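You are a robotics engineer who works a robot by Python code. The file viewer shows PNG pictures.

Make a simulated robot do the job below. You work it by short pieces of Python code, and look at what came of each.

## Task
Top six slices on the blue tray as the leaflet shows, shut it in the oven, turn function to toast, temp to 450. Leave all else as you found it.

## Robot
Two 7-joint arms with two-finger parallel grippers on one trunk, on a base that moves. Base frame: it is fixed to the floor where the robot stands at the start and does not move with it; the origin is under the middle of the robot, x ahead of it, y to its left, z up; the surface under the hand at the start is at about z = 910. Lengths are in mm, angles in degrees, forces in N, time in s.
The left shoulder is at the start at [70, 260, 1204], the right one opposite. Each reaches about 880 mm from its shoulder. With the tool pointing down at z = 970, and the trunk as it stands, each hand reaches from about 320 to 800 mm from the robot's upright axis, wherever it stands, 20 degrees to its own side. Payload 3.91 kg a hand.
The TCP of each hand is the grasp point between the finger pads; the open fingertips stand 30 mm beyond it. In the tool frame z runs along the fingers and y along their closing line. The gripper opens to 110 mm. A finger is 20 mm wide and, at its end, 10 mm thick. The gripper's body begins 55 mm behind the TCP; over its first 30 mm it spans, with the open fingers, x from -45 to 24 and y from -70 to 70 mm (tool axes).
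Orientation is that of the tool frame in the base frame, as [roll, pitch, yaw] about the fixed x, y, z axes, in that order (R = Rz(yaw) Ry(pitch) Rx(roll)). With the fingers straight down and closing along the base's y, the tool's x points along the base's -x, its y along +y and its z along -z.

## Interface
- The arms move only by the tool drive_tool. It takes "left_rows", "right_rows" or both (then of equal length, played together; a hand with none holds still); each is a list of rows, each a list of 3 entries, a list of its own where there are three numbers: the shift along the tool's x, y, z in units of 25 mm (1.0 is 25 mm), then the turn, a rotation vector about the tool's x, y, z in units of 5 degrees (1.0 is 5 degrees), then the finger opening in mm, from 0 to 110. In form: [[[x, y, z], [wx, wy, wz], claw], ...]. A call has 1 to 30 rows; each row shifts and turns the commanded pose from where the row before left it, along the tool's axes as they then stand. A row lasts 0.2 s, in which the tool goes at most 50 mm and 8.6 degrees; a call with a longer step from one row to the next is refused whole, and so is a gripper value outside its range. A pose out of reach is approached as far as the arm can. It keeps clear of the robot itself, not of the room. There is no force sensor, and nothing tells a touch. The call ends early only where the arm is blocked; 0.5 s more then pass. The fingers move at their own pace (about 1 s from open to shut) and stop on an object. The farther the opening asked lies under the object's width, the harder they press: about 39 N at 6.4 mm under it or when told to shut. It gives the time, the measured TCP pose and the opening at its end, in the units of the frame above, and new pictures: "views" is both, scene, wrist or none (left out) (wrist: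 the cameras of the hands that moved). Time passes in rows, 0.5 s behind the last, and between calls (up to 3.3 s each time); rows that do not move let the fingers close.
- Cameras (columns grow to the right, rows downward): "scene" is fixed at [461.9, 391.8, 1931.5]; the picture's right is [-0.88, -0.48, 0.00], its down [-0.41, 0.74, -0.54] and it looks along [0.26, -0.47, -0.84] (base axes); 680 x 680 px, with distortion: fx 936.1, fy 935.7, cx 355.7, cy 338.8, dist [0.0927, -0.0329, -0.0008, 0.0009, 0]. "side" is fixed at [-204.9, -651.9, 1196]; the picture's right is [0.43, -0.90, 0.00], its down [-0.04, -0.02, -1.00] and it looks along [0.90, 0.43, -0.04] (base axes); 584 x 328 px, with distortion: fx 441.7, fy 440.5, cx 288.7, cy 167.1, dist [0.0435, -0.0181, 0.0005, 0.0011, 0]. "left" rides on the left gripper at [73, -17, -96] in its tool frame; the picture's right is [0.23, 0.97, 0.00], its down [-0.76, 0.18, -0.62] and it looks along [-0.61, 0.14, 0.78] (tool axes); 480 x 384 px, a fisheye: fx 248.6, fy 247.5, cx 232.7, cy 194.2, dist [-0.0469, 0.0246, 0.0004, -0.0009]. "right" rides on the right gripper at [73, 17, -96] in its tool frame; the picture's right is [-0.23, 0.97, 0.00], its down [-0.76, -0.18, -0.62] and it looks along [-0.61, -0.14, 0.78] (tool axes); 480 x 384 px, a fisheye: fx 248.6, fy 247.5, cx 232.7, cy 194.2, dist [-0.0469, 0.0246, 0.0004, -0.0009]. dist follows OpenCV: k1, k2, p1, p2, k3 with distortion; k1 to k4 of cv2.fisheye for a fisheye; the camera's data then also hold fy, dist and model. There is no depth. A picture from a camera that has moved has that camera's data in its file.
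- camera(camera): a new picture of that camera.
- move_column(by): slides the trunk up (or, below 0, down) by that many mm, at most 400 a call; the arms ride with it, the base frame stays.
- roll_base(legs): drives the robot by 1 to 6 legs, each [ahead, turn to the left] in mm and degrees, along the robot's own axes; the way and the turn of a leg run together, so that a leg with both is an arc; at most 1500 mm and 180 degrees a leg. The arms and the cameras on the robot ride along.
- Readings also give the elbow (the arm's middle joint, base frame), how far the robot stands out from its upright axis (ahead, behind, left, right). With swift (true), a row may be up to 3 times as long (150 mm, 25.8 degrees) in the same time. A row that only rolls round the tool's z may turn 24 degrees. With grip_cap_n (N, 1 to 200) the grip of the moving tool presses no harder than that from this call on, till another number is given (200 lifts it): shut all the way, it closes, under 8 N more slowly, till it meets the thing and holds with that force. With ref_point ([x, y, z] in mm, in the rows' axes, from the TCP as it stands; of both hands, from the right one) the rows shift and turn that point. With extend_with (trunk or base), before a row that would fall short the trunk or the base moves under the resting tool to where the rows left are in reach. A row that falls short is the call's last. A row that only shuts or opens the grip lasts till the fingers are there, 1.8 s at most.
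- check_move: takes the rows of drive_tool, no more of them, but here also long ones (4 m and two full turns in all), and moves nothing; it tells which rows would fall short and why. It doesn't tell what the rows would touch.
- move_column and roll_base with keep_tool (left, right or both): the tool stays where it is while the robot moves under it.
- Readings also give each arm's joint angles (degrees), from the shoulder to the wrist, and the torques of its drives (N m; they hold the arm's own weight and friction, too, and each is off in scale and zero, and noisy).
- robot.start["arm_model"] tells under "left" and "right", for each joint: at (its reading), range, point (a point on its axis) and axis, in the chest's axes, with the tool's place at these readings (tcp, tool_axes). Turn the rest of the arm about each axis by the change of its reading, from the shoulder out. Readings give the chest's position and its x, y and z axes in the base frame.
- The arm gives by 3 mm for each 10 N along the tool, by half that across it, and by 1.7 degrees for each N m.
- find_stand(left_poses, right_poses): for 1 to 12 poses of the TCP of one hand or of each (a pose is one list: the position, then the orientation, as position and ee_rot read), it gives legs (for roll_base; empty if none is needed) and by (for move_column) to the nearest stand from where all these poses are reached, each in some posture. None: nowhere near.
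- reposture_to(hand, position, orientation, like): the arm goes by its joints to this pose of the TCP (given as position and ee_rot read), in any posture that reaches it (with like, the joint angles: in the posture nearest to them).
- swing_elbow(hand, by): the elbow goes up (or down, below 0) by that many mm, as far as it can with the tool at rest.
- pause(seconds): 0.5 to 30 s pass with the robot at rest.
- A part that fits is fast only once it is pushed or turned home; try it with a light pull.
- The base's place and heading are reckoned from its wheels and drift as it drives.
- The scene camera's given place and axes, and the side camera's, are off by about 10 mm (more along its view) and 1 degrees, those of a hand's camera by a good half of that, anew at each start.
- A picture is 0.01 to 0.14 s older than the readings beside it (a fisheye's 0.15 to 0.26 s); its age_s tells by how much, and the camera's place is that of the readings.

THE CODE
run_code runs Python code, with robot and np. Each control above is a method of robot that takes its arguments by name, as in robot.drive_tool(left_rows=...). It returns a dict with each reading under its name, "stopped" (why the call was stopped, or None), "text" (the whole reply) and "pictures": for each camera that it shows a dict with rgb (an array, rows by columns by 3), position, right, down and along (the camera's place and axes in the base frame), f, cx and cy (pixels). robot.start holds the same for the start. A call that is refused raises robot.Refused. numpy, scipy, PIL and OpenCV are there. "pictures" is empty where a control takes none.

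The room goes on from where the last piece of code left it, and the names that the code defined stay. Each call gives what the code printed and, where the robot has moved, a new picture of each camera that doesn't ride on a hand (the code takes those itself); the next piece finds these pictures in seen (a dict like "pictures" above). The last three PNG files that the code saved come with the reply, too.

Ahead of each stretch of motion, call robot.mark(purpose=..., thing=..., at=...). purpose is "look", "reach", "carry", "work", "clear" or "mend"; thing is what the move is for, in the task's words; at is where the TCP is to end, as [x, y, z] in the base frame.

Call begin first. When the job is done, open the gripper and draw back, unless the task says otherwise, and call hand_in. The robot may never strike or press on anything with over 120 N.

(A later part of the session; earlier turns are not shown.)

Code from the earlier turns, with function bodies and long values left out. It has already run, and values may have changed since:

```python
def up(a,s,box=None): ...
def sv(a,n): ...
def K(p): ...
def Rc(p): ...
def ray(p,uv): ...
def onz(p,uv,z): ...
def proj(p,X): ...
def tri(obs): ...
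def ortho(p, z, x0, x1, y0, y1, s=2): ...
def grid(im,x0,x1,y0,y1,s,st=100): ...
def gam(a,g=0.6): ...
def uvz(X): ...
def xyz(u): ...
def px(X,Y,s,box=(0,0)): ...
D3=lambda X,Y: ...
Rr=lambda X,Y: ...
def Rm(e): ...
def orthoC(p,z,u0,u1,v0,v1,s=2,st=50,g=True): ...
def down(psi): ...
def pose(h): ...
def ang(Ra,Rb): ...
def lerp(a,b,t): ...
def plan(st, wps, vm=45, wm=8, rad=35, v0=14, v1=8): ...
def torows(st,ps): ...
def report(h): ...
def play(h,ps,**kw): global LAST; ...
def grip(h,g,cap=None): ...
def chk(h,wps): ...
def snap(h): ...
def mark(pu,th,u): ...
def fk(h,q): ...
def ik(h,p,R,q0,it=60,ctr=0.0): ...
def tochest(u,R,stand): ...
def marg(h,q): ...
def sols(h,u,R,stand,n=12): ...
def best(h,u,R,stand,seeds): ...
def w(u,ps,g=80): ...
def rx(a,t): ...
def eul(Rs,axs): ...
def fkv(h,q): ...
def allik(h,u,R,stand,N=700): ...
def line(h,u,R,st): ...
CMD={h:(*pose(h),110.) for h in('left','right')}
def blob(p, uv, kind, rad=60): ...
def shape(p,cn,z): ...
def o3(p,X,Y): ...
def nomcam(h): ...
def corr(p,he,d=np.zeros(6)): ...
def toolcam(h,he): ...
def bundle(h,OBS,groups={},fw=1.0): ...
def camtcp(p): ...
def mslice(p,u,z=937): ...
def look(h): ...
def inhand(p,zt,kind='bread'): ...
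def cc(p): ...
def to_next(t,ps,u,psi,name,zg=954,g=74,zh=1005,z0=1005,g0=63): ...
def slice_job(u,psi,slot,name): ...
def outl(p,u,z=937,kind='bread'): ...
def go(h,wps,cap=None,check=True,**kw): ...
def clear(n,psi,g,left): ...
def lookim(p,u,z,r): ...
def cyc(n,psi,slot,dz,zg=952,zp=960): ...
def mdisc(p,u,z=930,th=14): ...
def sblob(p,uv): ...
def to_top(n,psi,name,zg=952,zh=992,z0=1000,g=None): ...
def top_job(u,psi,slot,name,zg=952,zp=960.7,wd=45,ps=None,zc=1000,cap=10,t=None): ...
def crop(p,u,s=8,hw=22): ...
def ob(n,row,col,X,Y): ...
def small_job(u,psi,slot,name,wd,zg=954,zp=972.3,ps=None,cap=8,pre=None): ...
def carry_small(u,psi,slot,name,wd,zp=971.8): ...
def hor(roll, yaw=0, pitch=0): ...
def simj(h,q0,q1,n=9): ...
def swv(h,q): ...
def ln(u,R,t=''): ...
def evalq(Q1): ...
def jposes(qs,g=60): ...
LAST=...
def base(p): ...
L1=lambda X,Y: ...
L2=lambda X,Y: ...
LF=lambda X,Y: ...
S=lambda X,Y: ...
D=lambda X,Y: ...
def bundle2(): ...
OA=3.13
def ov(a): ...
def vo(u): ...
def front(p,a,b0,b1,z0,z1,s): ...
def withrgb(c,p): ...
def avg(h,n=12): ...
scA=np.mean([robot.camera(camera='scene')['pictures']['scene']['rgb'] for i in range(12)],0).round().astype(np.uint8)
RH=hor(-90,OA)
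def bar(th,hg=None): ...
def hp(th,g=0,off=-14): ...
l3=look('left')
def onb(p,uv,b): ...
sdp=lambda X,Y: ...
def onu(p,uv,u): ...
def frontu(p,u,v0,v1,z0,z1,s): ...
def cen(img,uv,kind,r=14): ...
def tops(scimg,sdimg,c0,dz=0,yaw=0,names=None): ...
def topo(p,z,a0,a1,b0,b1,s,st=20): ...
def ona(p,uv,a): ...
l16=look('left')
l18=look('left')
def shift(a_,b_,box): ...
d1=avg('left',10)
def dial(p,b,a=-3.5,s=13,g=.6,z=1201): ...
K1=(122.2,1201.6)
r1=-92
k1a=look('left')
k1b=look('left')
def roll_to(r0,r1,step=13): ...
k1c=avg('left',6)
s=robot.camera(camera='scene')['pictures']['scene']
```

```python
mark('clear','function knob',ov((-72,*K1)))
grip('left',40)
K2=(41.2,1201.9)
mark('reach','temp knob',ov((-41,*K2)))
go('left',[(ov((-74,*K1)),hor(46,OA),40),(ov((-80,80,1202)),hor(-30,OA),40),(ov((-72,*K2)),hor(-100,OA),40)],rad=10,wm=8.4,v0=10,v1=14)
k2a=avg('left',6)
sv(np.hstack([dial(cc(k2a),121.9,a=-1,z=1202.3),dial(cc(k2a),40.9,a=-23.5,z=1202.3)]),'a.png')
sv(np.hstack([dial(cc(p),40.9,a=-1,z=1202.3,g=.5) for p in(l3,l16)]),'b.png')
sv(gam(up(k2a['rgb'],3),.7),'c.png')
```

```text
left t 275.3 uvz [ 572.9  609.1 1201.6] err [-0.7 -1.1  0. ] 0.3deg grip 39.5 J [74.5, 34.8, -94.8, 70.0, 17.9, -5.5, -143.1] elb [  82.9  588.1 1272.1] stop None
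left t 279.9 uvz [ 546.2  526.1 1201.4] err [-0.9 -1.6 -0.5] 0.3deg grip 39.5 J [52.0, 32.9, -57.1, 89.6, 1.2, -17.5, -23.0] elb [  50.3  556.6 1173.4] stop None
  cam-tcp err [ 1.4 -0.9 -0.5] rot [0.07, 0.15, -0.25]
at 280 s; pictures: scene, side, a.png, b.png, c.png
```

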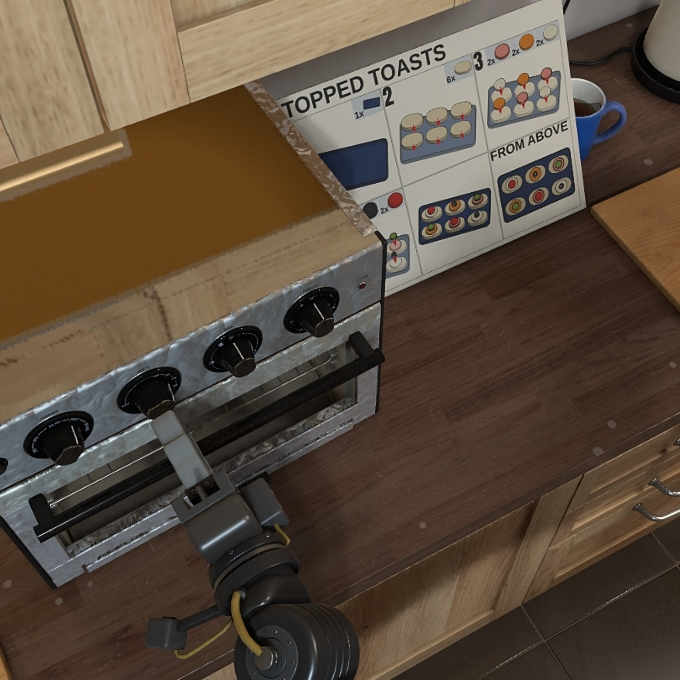

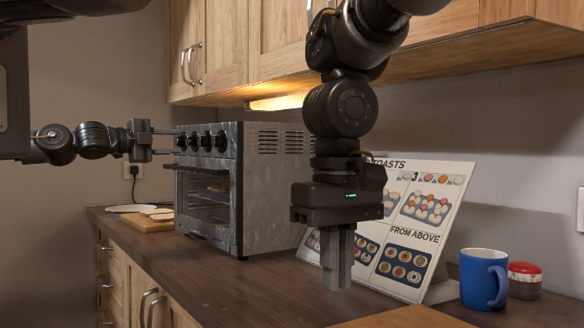

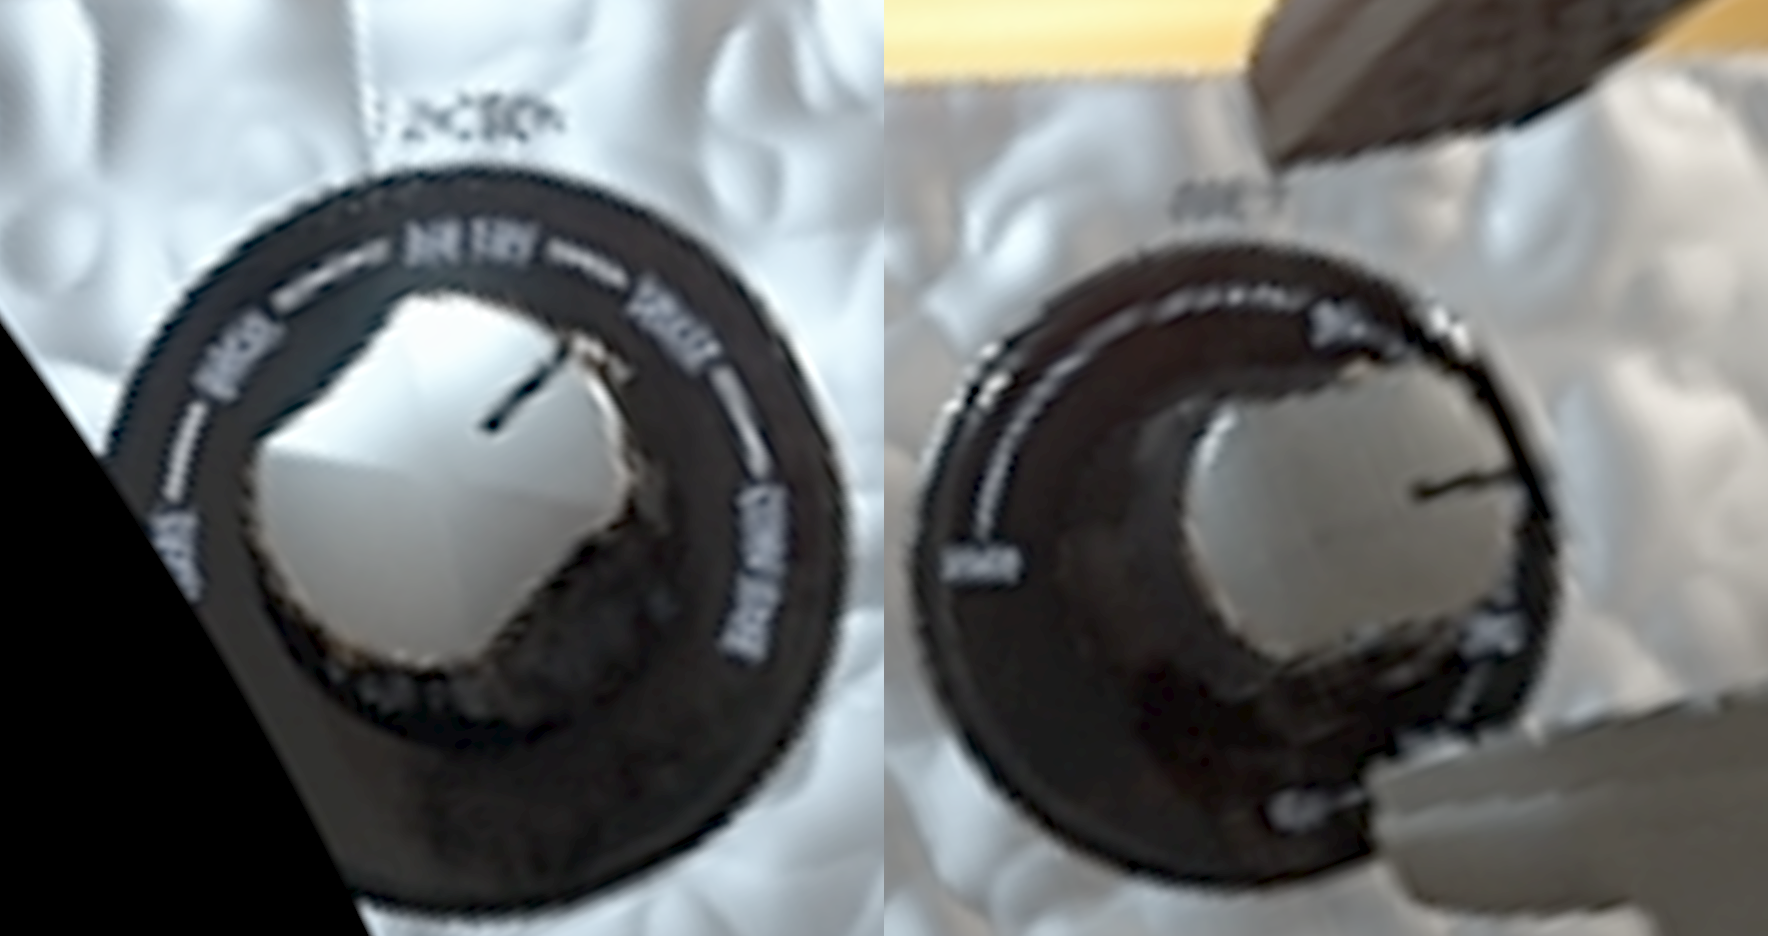

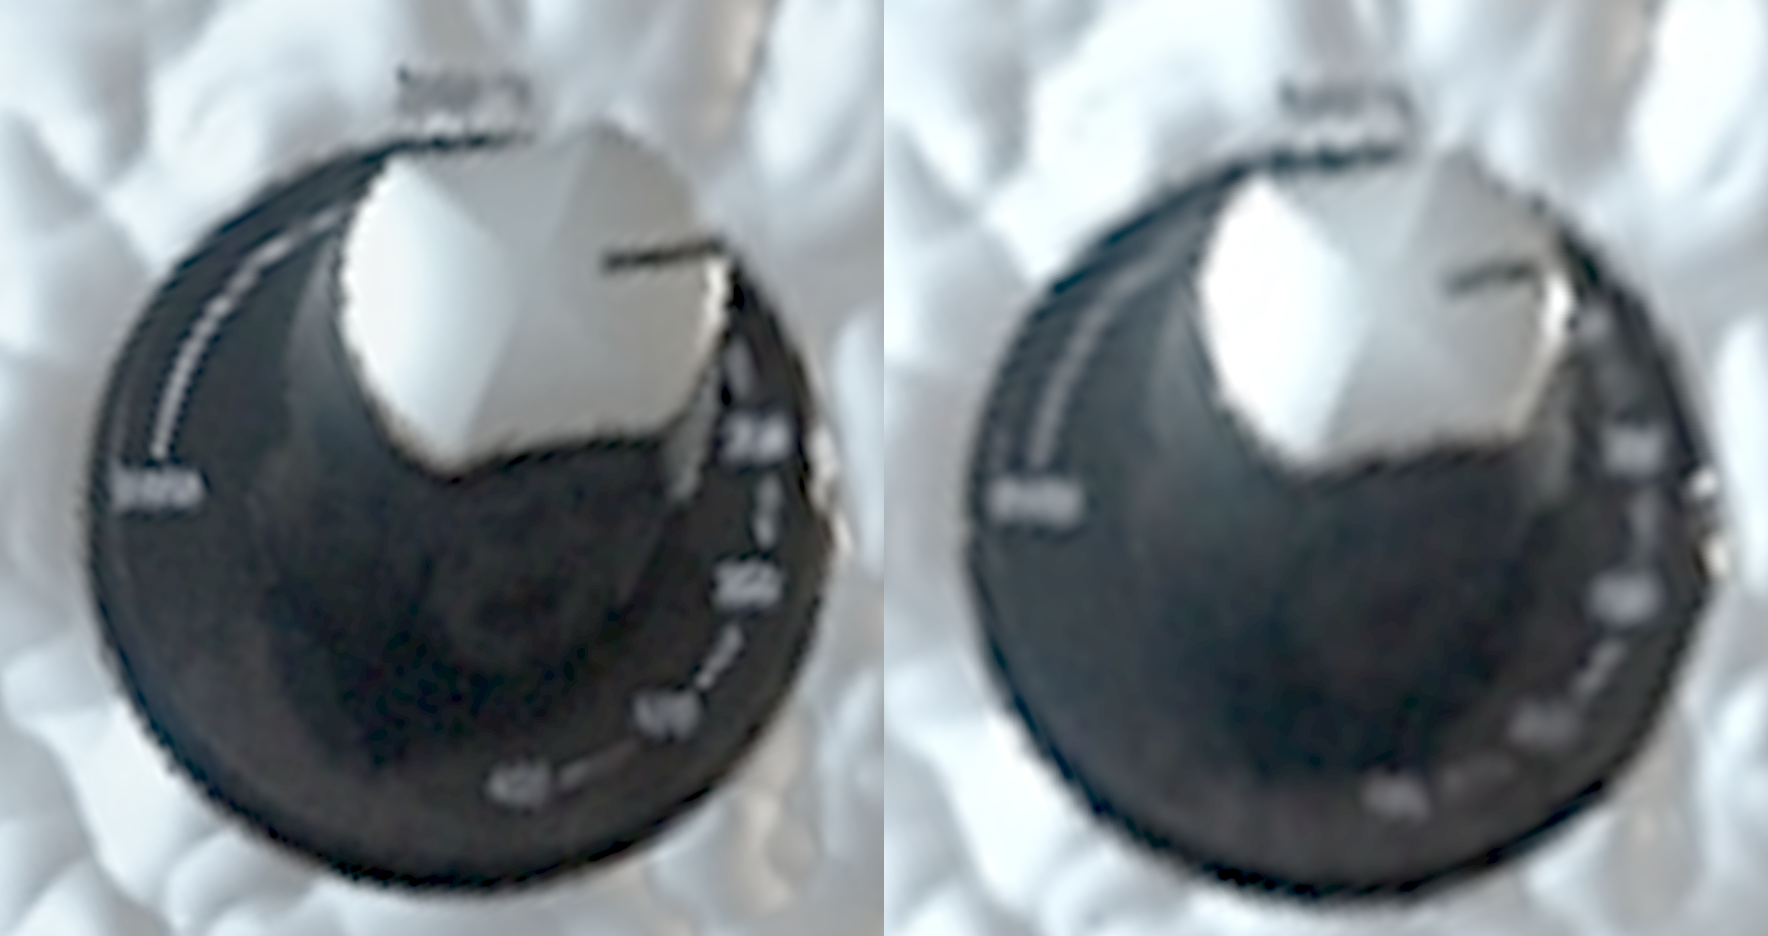

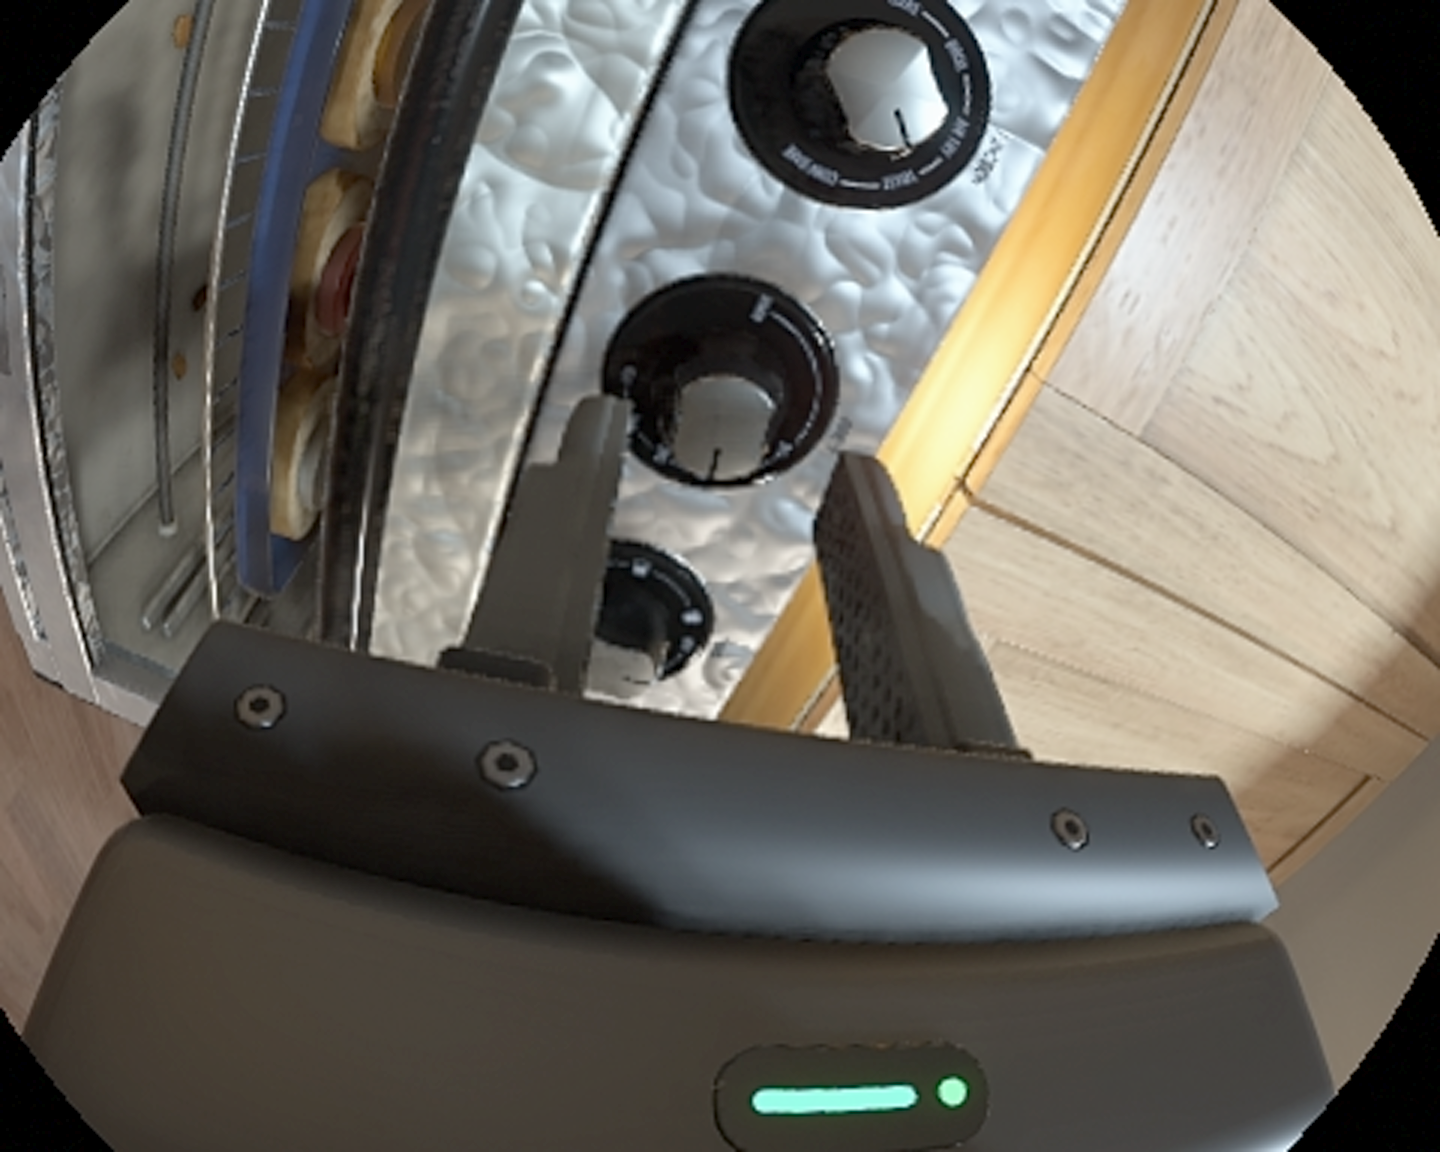

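```python
import inspect
print(K2, OA)
p=cc(avg('left',4))
sv(p['rgb'],'a.png')
print(LAST.get('text') if isinstance(LAST,dict) else LAST)
```

```text
(41.2, 1201.9) 3.13
  cam-tcp err [ 1.4 -0.9 -0.5] rot [0.07, 0.15, -0.25]
time: 279.9
left_position: [743.3, 150.2, 1201.4]
left_ee_rot: [90.1, 9.9, 60.4]
left_grip_width: 39.5
left_joint angles: [52.0, 32.9, -57.1, 89.6, 1.2, -17.5, -23.0]
left_joint torques: [31.99, 3.99, 9.74, 4.64, 1.98, 0.54, -0.08]
left_elbow: [341.5, 442.4, 1173.4]
right_position: [314.0, -475.6, 1049.4]
right_ee_rot: [-180.0, -0.2, -122.5]
right_grip_width: 9.4
right_joint angles: [105.4, 82.2, -119.3, 130.7, -78.0, -7.6, 79.7]
right_joint torques: [8.18, -4.49, 6.05, 0.89, -0.03, 0.0, -0.01]
right_elbow: [150.4, -629.5, 1368.1]
left joints allow a turn about the tool's z of: [190.0, -250.0]
trunk travel left (down, up): [-873.0, 67.0]
robot x, y, heading: [2.3, -0.8, 0.4]
stands out: [777.0, 284.0, 527.0, 705.0]
chest position: [-0.7, 0.5, 1364.7]
chest axes: [[1.0, 0.0, -0.0001], [0.0, 1.0, 0.0002], [0.0001, -0.0002, 1.0]]
at 280 s; pictures: a.png
```

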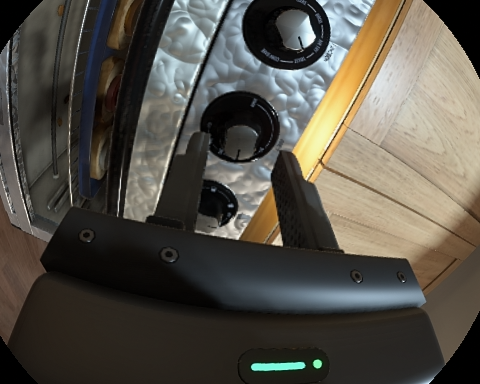

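```python
mark('reach','temp knob',ov((-41,*K2)))
go('left',[(ov((-41,*K2)),hor(-100,OA),40)],vm=30,v1=5)
grip('left',0,cap=25)
print(LAST['left_grip_width'],LAST['left_joint torques'],LAST['stopped'])
p=cc(avg('left',4))
sv(p['rgb'],'a.png')
sv(dial(p,40.9,a=-23.5,z=1202.3),'b.png')
```

```text
left t 280.9 uvz [ 578.3  528.5 1201.7] err [ 0.3 -0.8 -0.2] 0.3deg grip 39.5 J [54.5, 28.6, -57.4, 82.3, 0.4, -15.0, -23.7] elb [  77.2  545.  1176.6] stop None
left t 282.0 uvz [ 578.4  528.4 1202. ] err [ 0.4 -0.9  0.1] 0.4deg grip 26.5 J [54.2, 28.4, -57.1, 82.4, 0.9, -15.2, -23.6] elb [  79.   543.9 1175.2] stop None
26.5 [31.56, 3.04, 8.43, 4.39, 1.64, 0.51, -0.06] None
  cam-tcp err [ 1.4 -0.1  1.3] rot [-0.26, -0.24, 0.06]
at 282 s; pictures: scene, side, a.png, b.png
```

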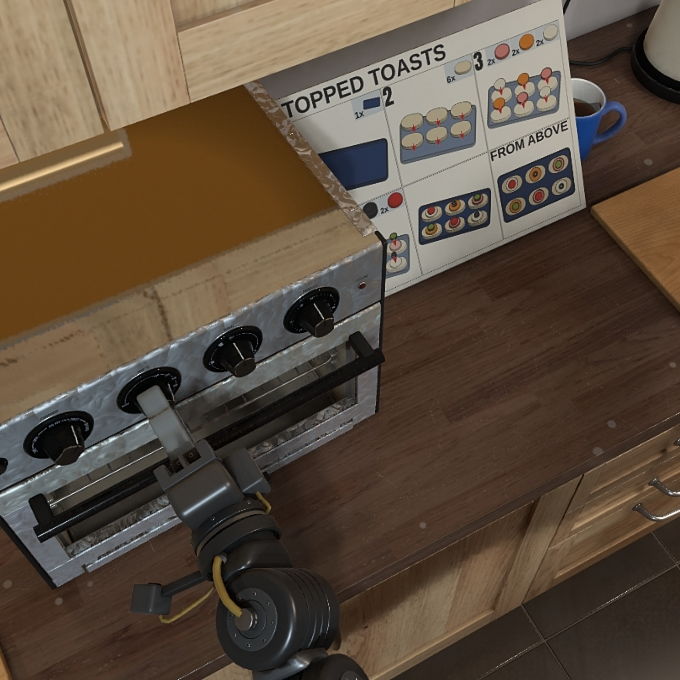

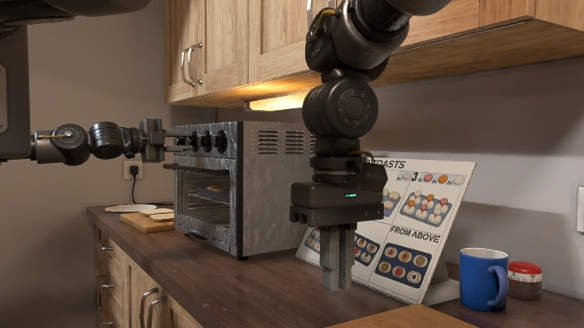

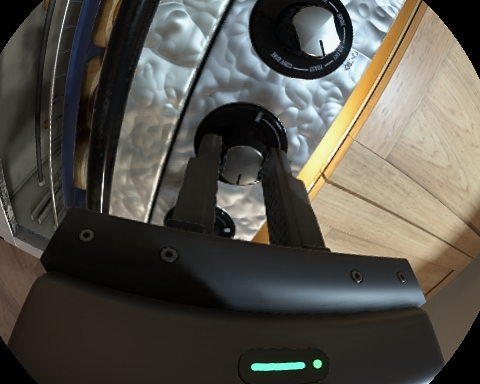

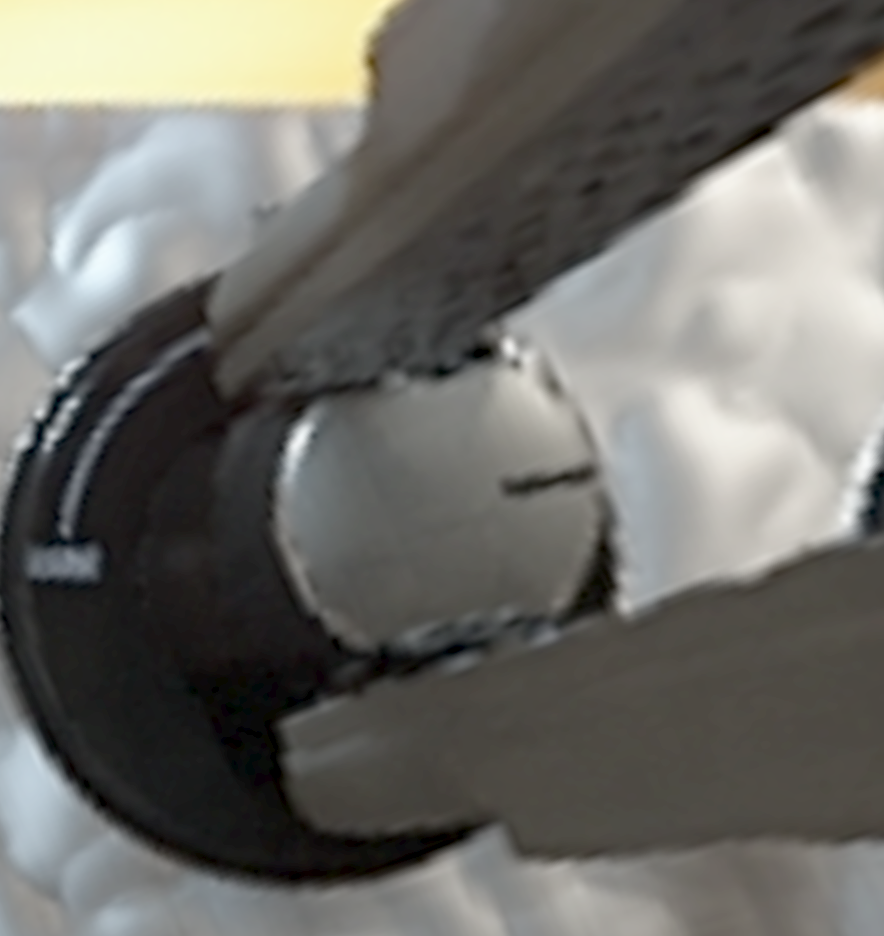

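```python
mark('work','temp knob',ov((-41,*K2)))
roll_to(-100,-11)
p=cc(avg('left',6))
sv(p['rgb'],'a.png')
sv(dial(p,40.9,a=-23.5,z=1202.3),'b.png')
sv(dial(p,40.9,a=-1,z=1202.3),'c.png')
```

```text
left t 284.5 uvz [ 577.3  528.9 1203. ] err [-0.7 -0.4  1.1] 0.5deg grip 25.9 J [68.7, 32.8, -85.7, 82.1, 15.7, -16.9, -96.4] elb [  86.2  577.5 1243.8] stop None
[29.67, 2.18, 7.89, 2.82, 1.14, 0.11, -0.12]
  cam-tcp err [-0.3 -1.2  2.7] rot [-0.03, -0.57, 0.08]
at 285 s; pictures: scene, side, a.png, b.png, c.png
```

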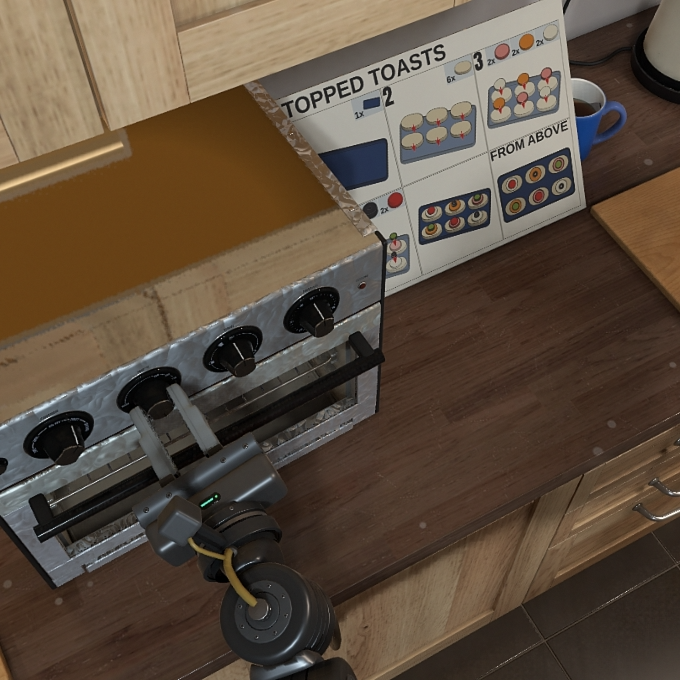

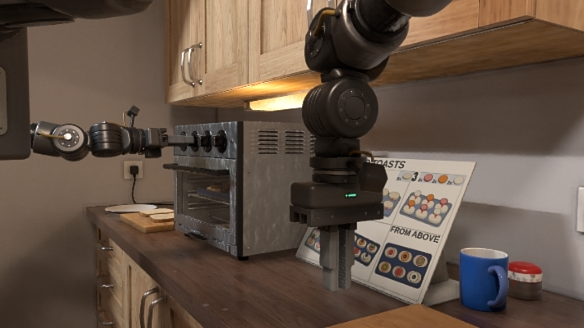

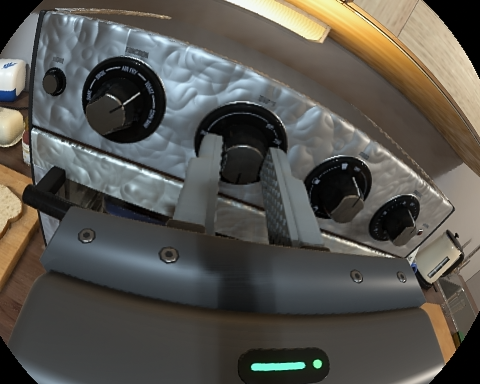

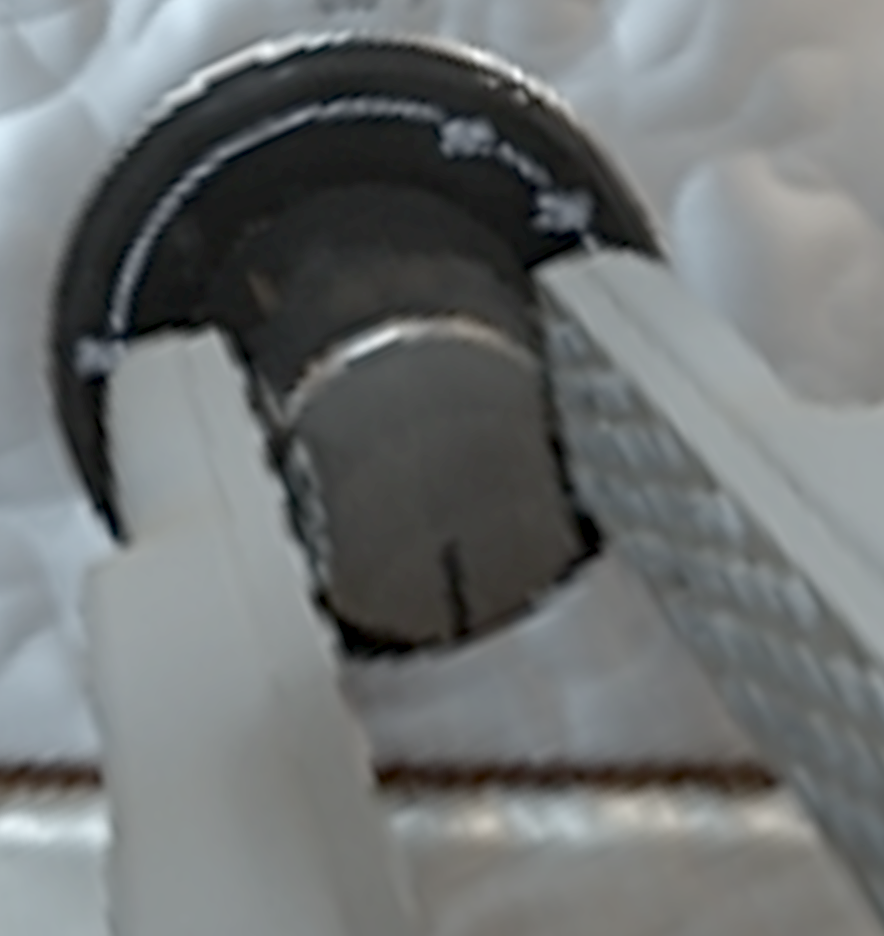

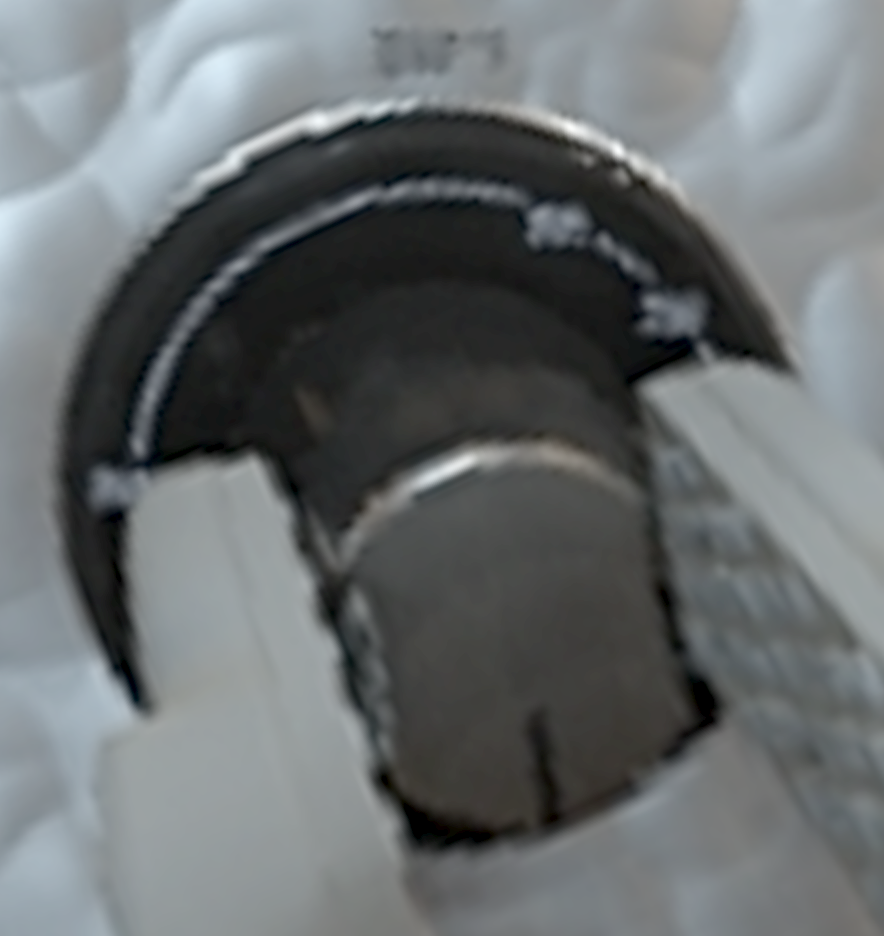

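```python
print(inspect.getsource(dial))
p=cc(avg('left',16))
d=dial(p,40.9,a=-23.5,z=1202.3)
g=np.asarray(d).astype(float).mean(2)
xs=[];ys=[]
for y in range(550,625,5):
    seg=g[y,425:490];bg=np.linspace(seg[:6].mean(),seg[-6:].mean(),len(seg));w=np.clip(bg-seg-3,0,None)
    xs.append(425+(w*np.arange(len(seg))).sum()/w.sum());ys.append(y)
print(np.round(xs,1));print(180-np.degrees(np.arctan(np.polyfit(ys,xs,1)[0])))
print(LAST['left_ee_rot'])
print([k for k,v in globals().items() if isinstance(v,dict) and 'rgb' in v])
sv(up(p['rgb'][100:210,185:305],7),'a.png')
```

```text
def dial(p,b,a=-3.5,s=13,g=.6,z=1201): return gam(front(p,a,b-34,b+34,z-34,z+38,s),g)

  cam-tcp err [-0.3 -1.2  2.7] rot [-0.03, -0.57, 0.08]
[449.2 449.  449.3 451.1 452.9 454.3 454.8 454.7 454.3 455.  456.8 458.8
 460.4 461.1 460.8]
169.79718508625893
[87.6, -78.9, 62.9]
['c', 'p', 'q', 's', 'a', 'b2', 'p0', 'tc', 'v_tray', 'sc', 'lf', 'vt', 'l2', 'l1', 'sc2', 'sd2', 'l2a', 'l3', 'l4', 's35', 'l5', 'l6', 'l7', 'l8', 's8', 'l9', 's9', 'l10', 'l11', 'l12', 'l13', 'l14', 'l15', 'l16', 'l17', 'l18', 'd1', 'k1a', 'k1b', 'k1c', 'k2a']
at 285 s; pictures: a.png
```

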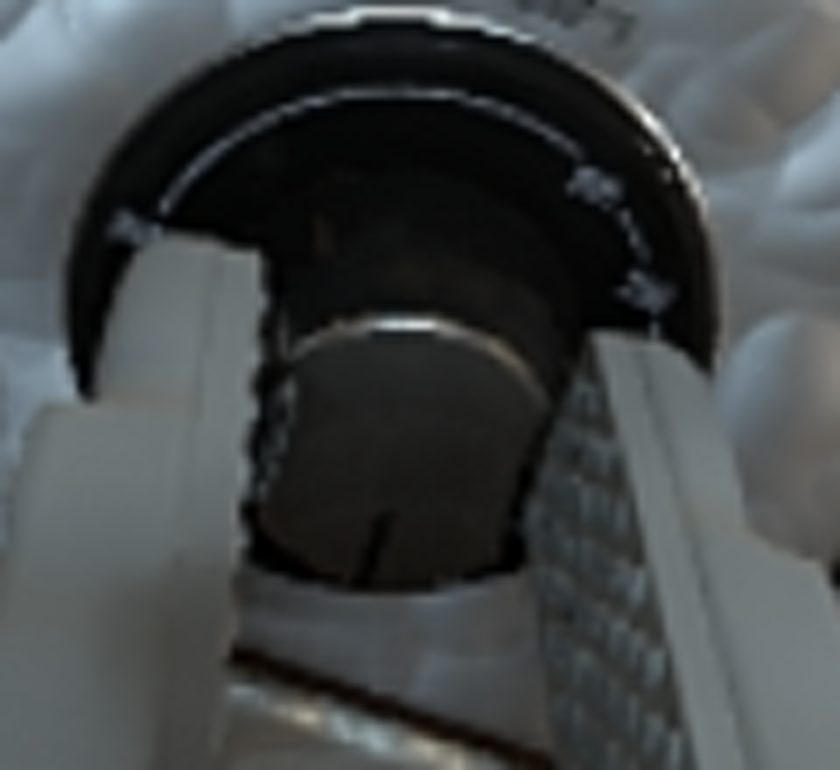

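```python
E=ov((-125,41.2,1135))
mark('clear','temp knob',E)
grip('left',42)
go('left',[(ov((-85,*K2)),hor(-11,OA),42),(E,hor(-11,OA),80)],vm=120,rad=15)
p=cc(avg('left',12));k2z=p
sv(p['rgb'],'a.png')
sv(dial(p,40.9,a=-1,z=1202.3),'b.png')
sv(dial(p,121.9,a=-1,z=1202.3),'c.png')
```

```text
left t 285.3 uvz [ 578.1  527.7 1200.8] err [ 0.1 -1.6 -1.1] 0.2deg grip 41.8 J [68.8, 32.9, -85.8, 82.3, 15.1, -17.2, -96.2] elb [  89.   573.7 1239.5] stop None
left t 286.8 uvz [ 493.4  525.5 1133.9] err [-0.7  0.8 -1.1] 0.4deg grip 80.2 J [58.5, 41.4, -87.6, 93.5, 26.1, -16.8, -104.2] elb [  14.3  587.6 1200.8] stop None
  cam-tcp err [ 0.6 -1.1  0.2] rot [-0.25, -0.16, 0.2]
at 287 s; pictures: scene, side, a.png, b.png, c.png
```

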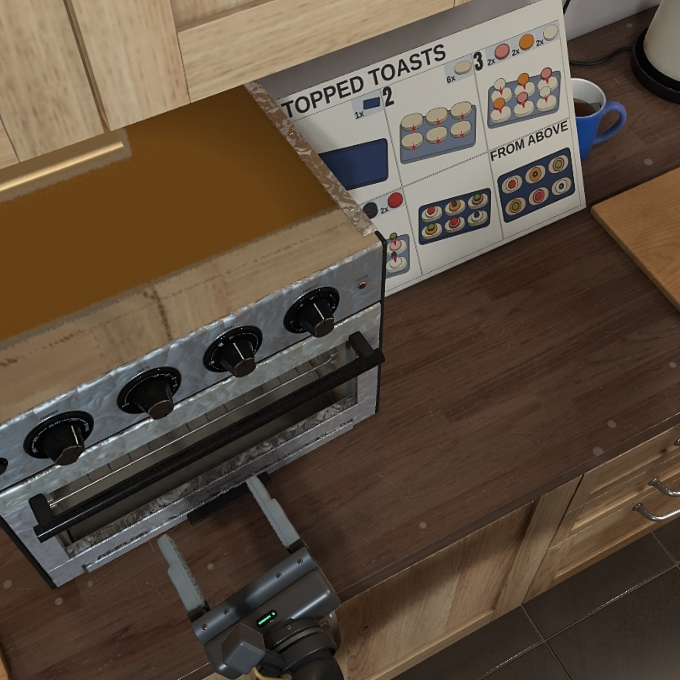

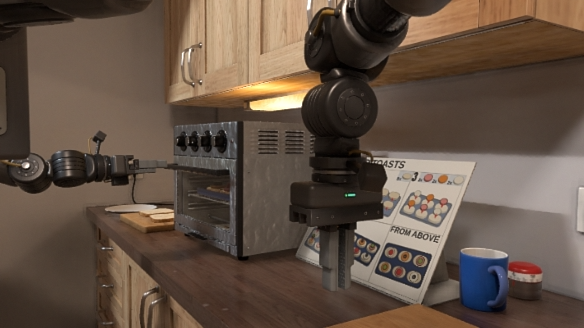

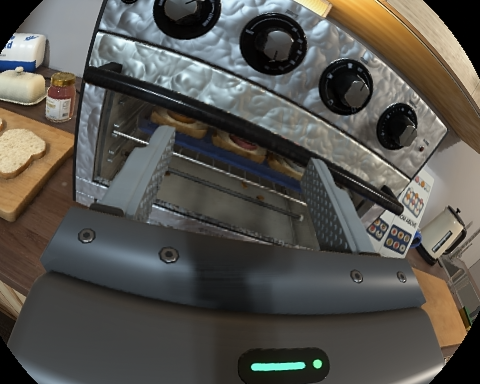

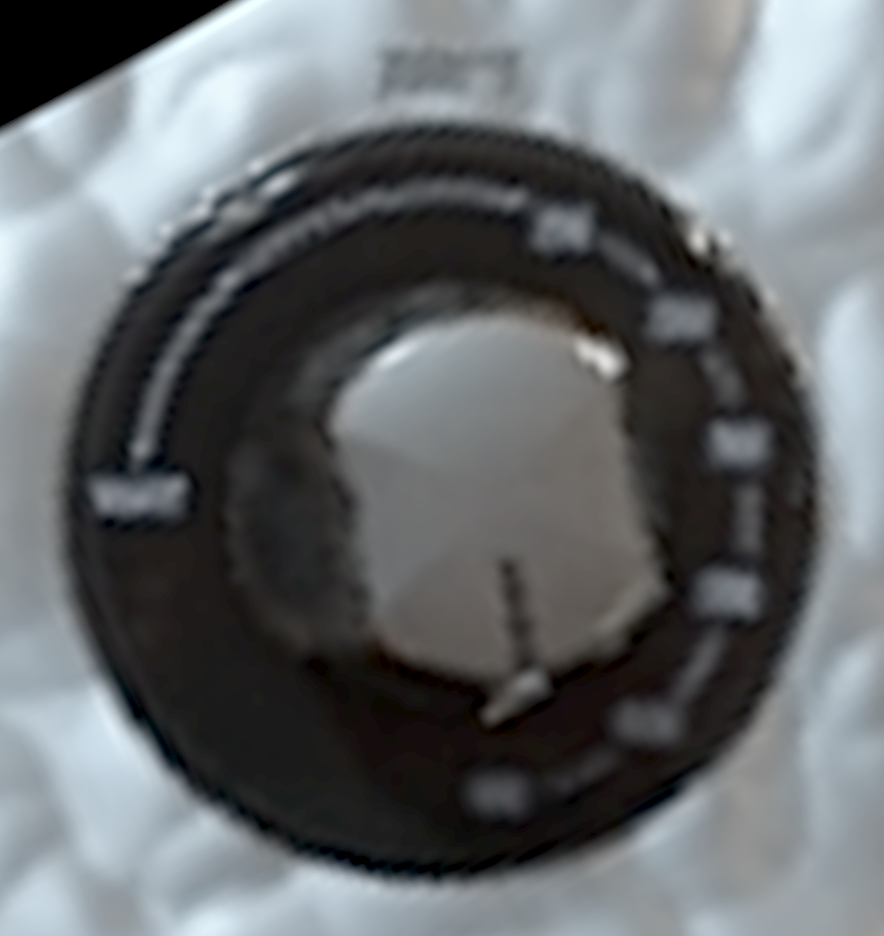

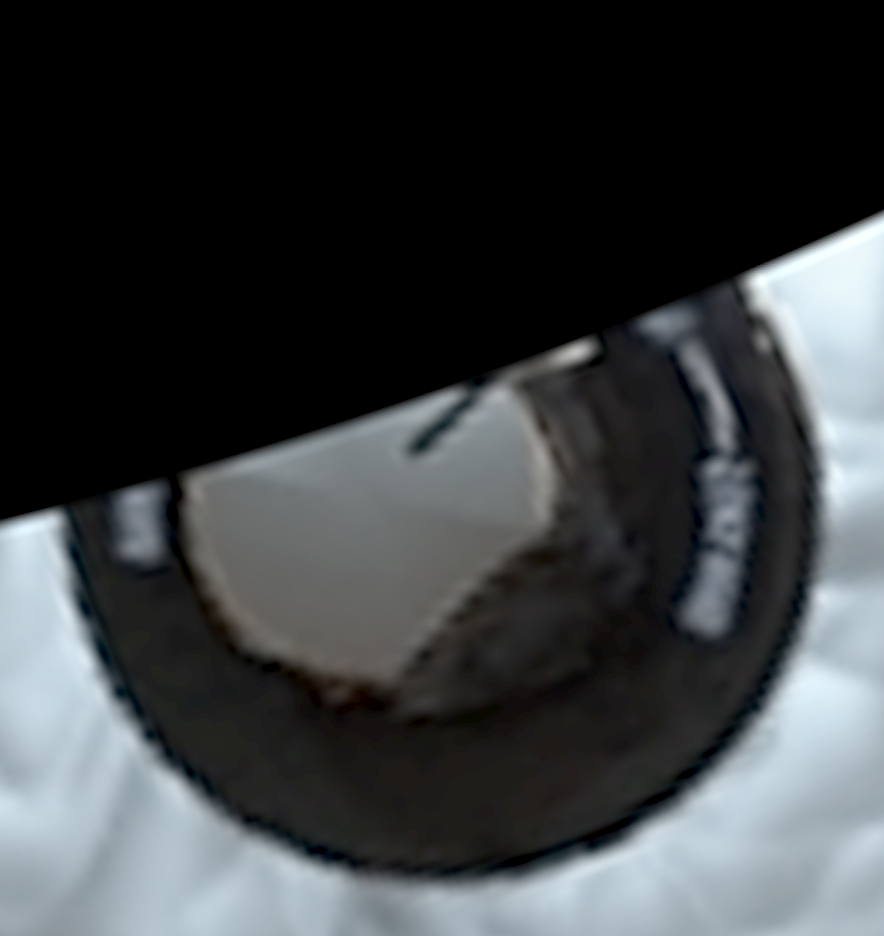

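```python
E2=ov((-210,41.2,1135))
mark('clear','oven',E2)
ps=plan(CMD['left'],[(E2,hor(-11,OA),100)],vm=130)
lr=torows(CMD['left'],ps)
rr=[[[0,0,0],[0,0,0],80] for _ in lr]
print(len(lr));r=robot.check_move(left_rows=lr,right_rows=rr)['text'];print(r)
assert 'every row' in r
o=robot.drive_tool(left_rows=lr,right_rows=rr)
CMD['left']=ps[-1];LAST=o
print(o['stopped'],o['left_grip_width'],o['right_grip_width'],o['left_position'])
img=robot.camera(camera='scene')['pictures']['scene']['rgb']
A=scA['rgb'] if isinstance(scA,dict) else scA
try:
    print('door',shift(scA,img,(335,320,400,380)),'leaflet',shift(scA,img,(420,60,560,220)))
except Exception as e: print(e)
sv(np.vstack([up(A[260:500,0:400],2),up(img[260:500,0:400],2)]),'a.png')
p=avg('left',8)
sv(up(p['rgb'],2),'b.png')
```

```text
5
every row is in reach
None 103.1 80.1 [625.6, 217.6, 1134.6]
door (np.float64(0.0), np.float64(0.0), 1.0) leaflet (np.float64(0.0), np.float64(0.0), 1.0)
  cam-tcp err [ 0.7  1.6 -0. ] rot [0.15, -0.1, -0.16]
at 289 s; pictures: scene, side, a.png, b.png
```

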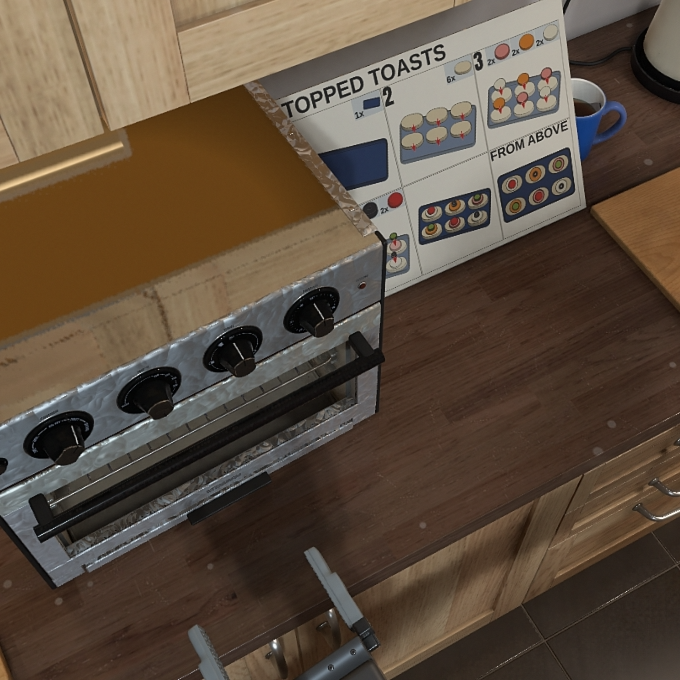

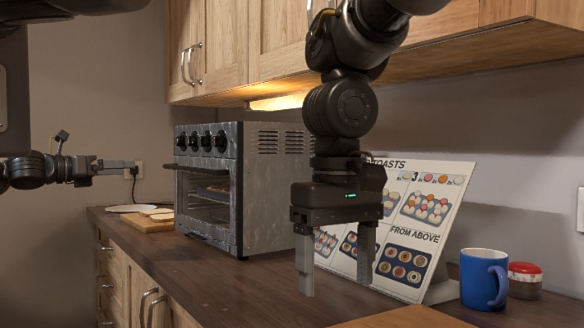

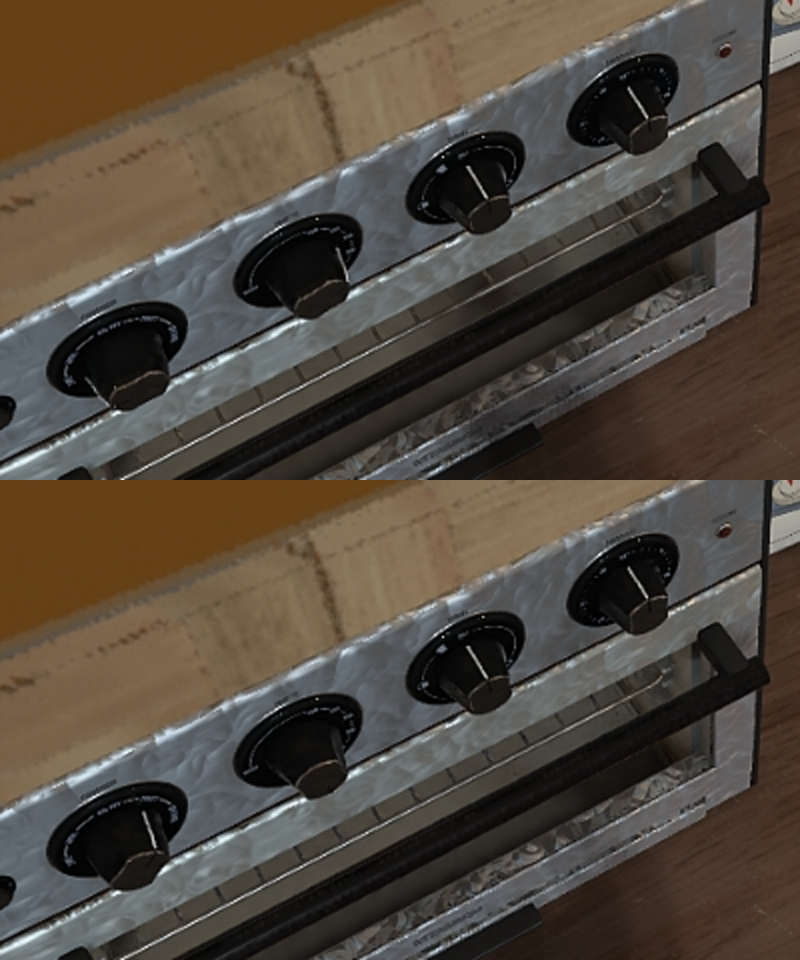

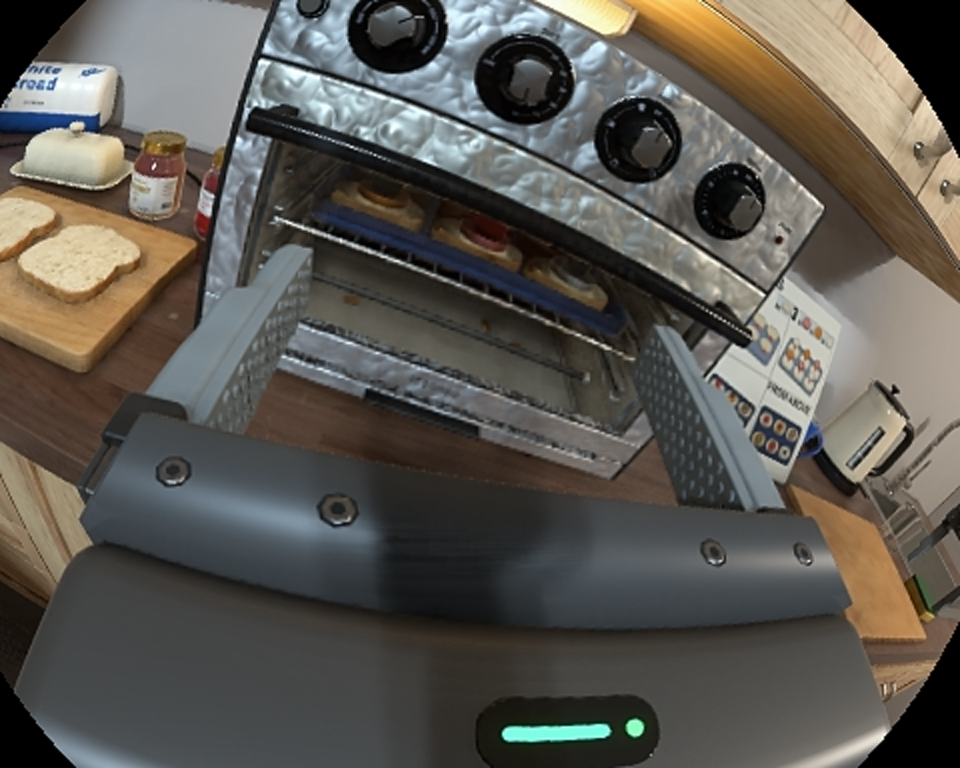

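Request:
hand_in()

```text
Handed in.
```

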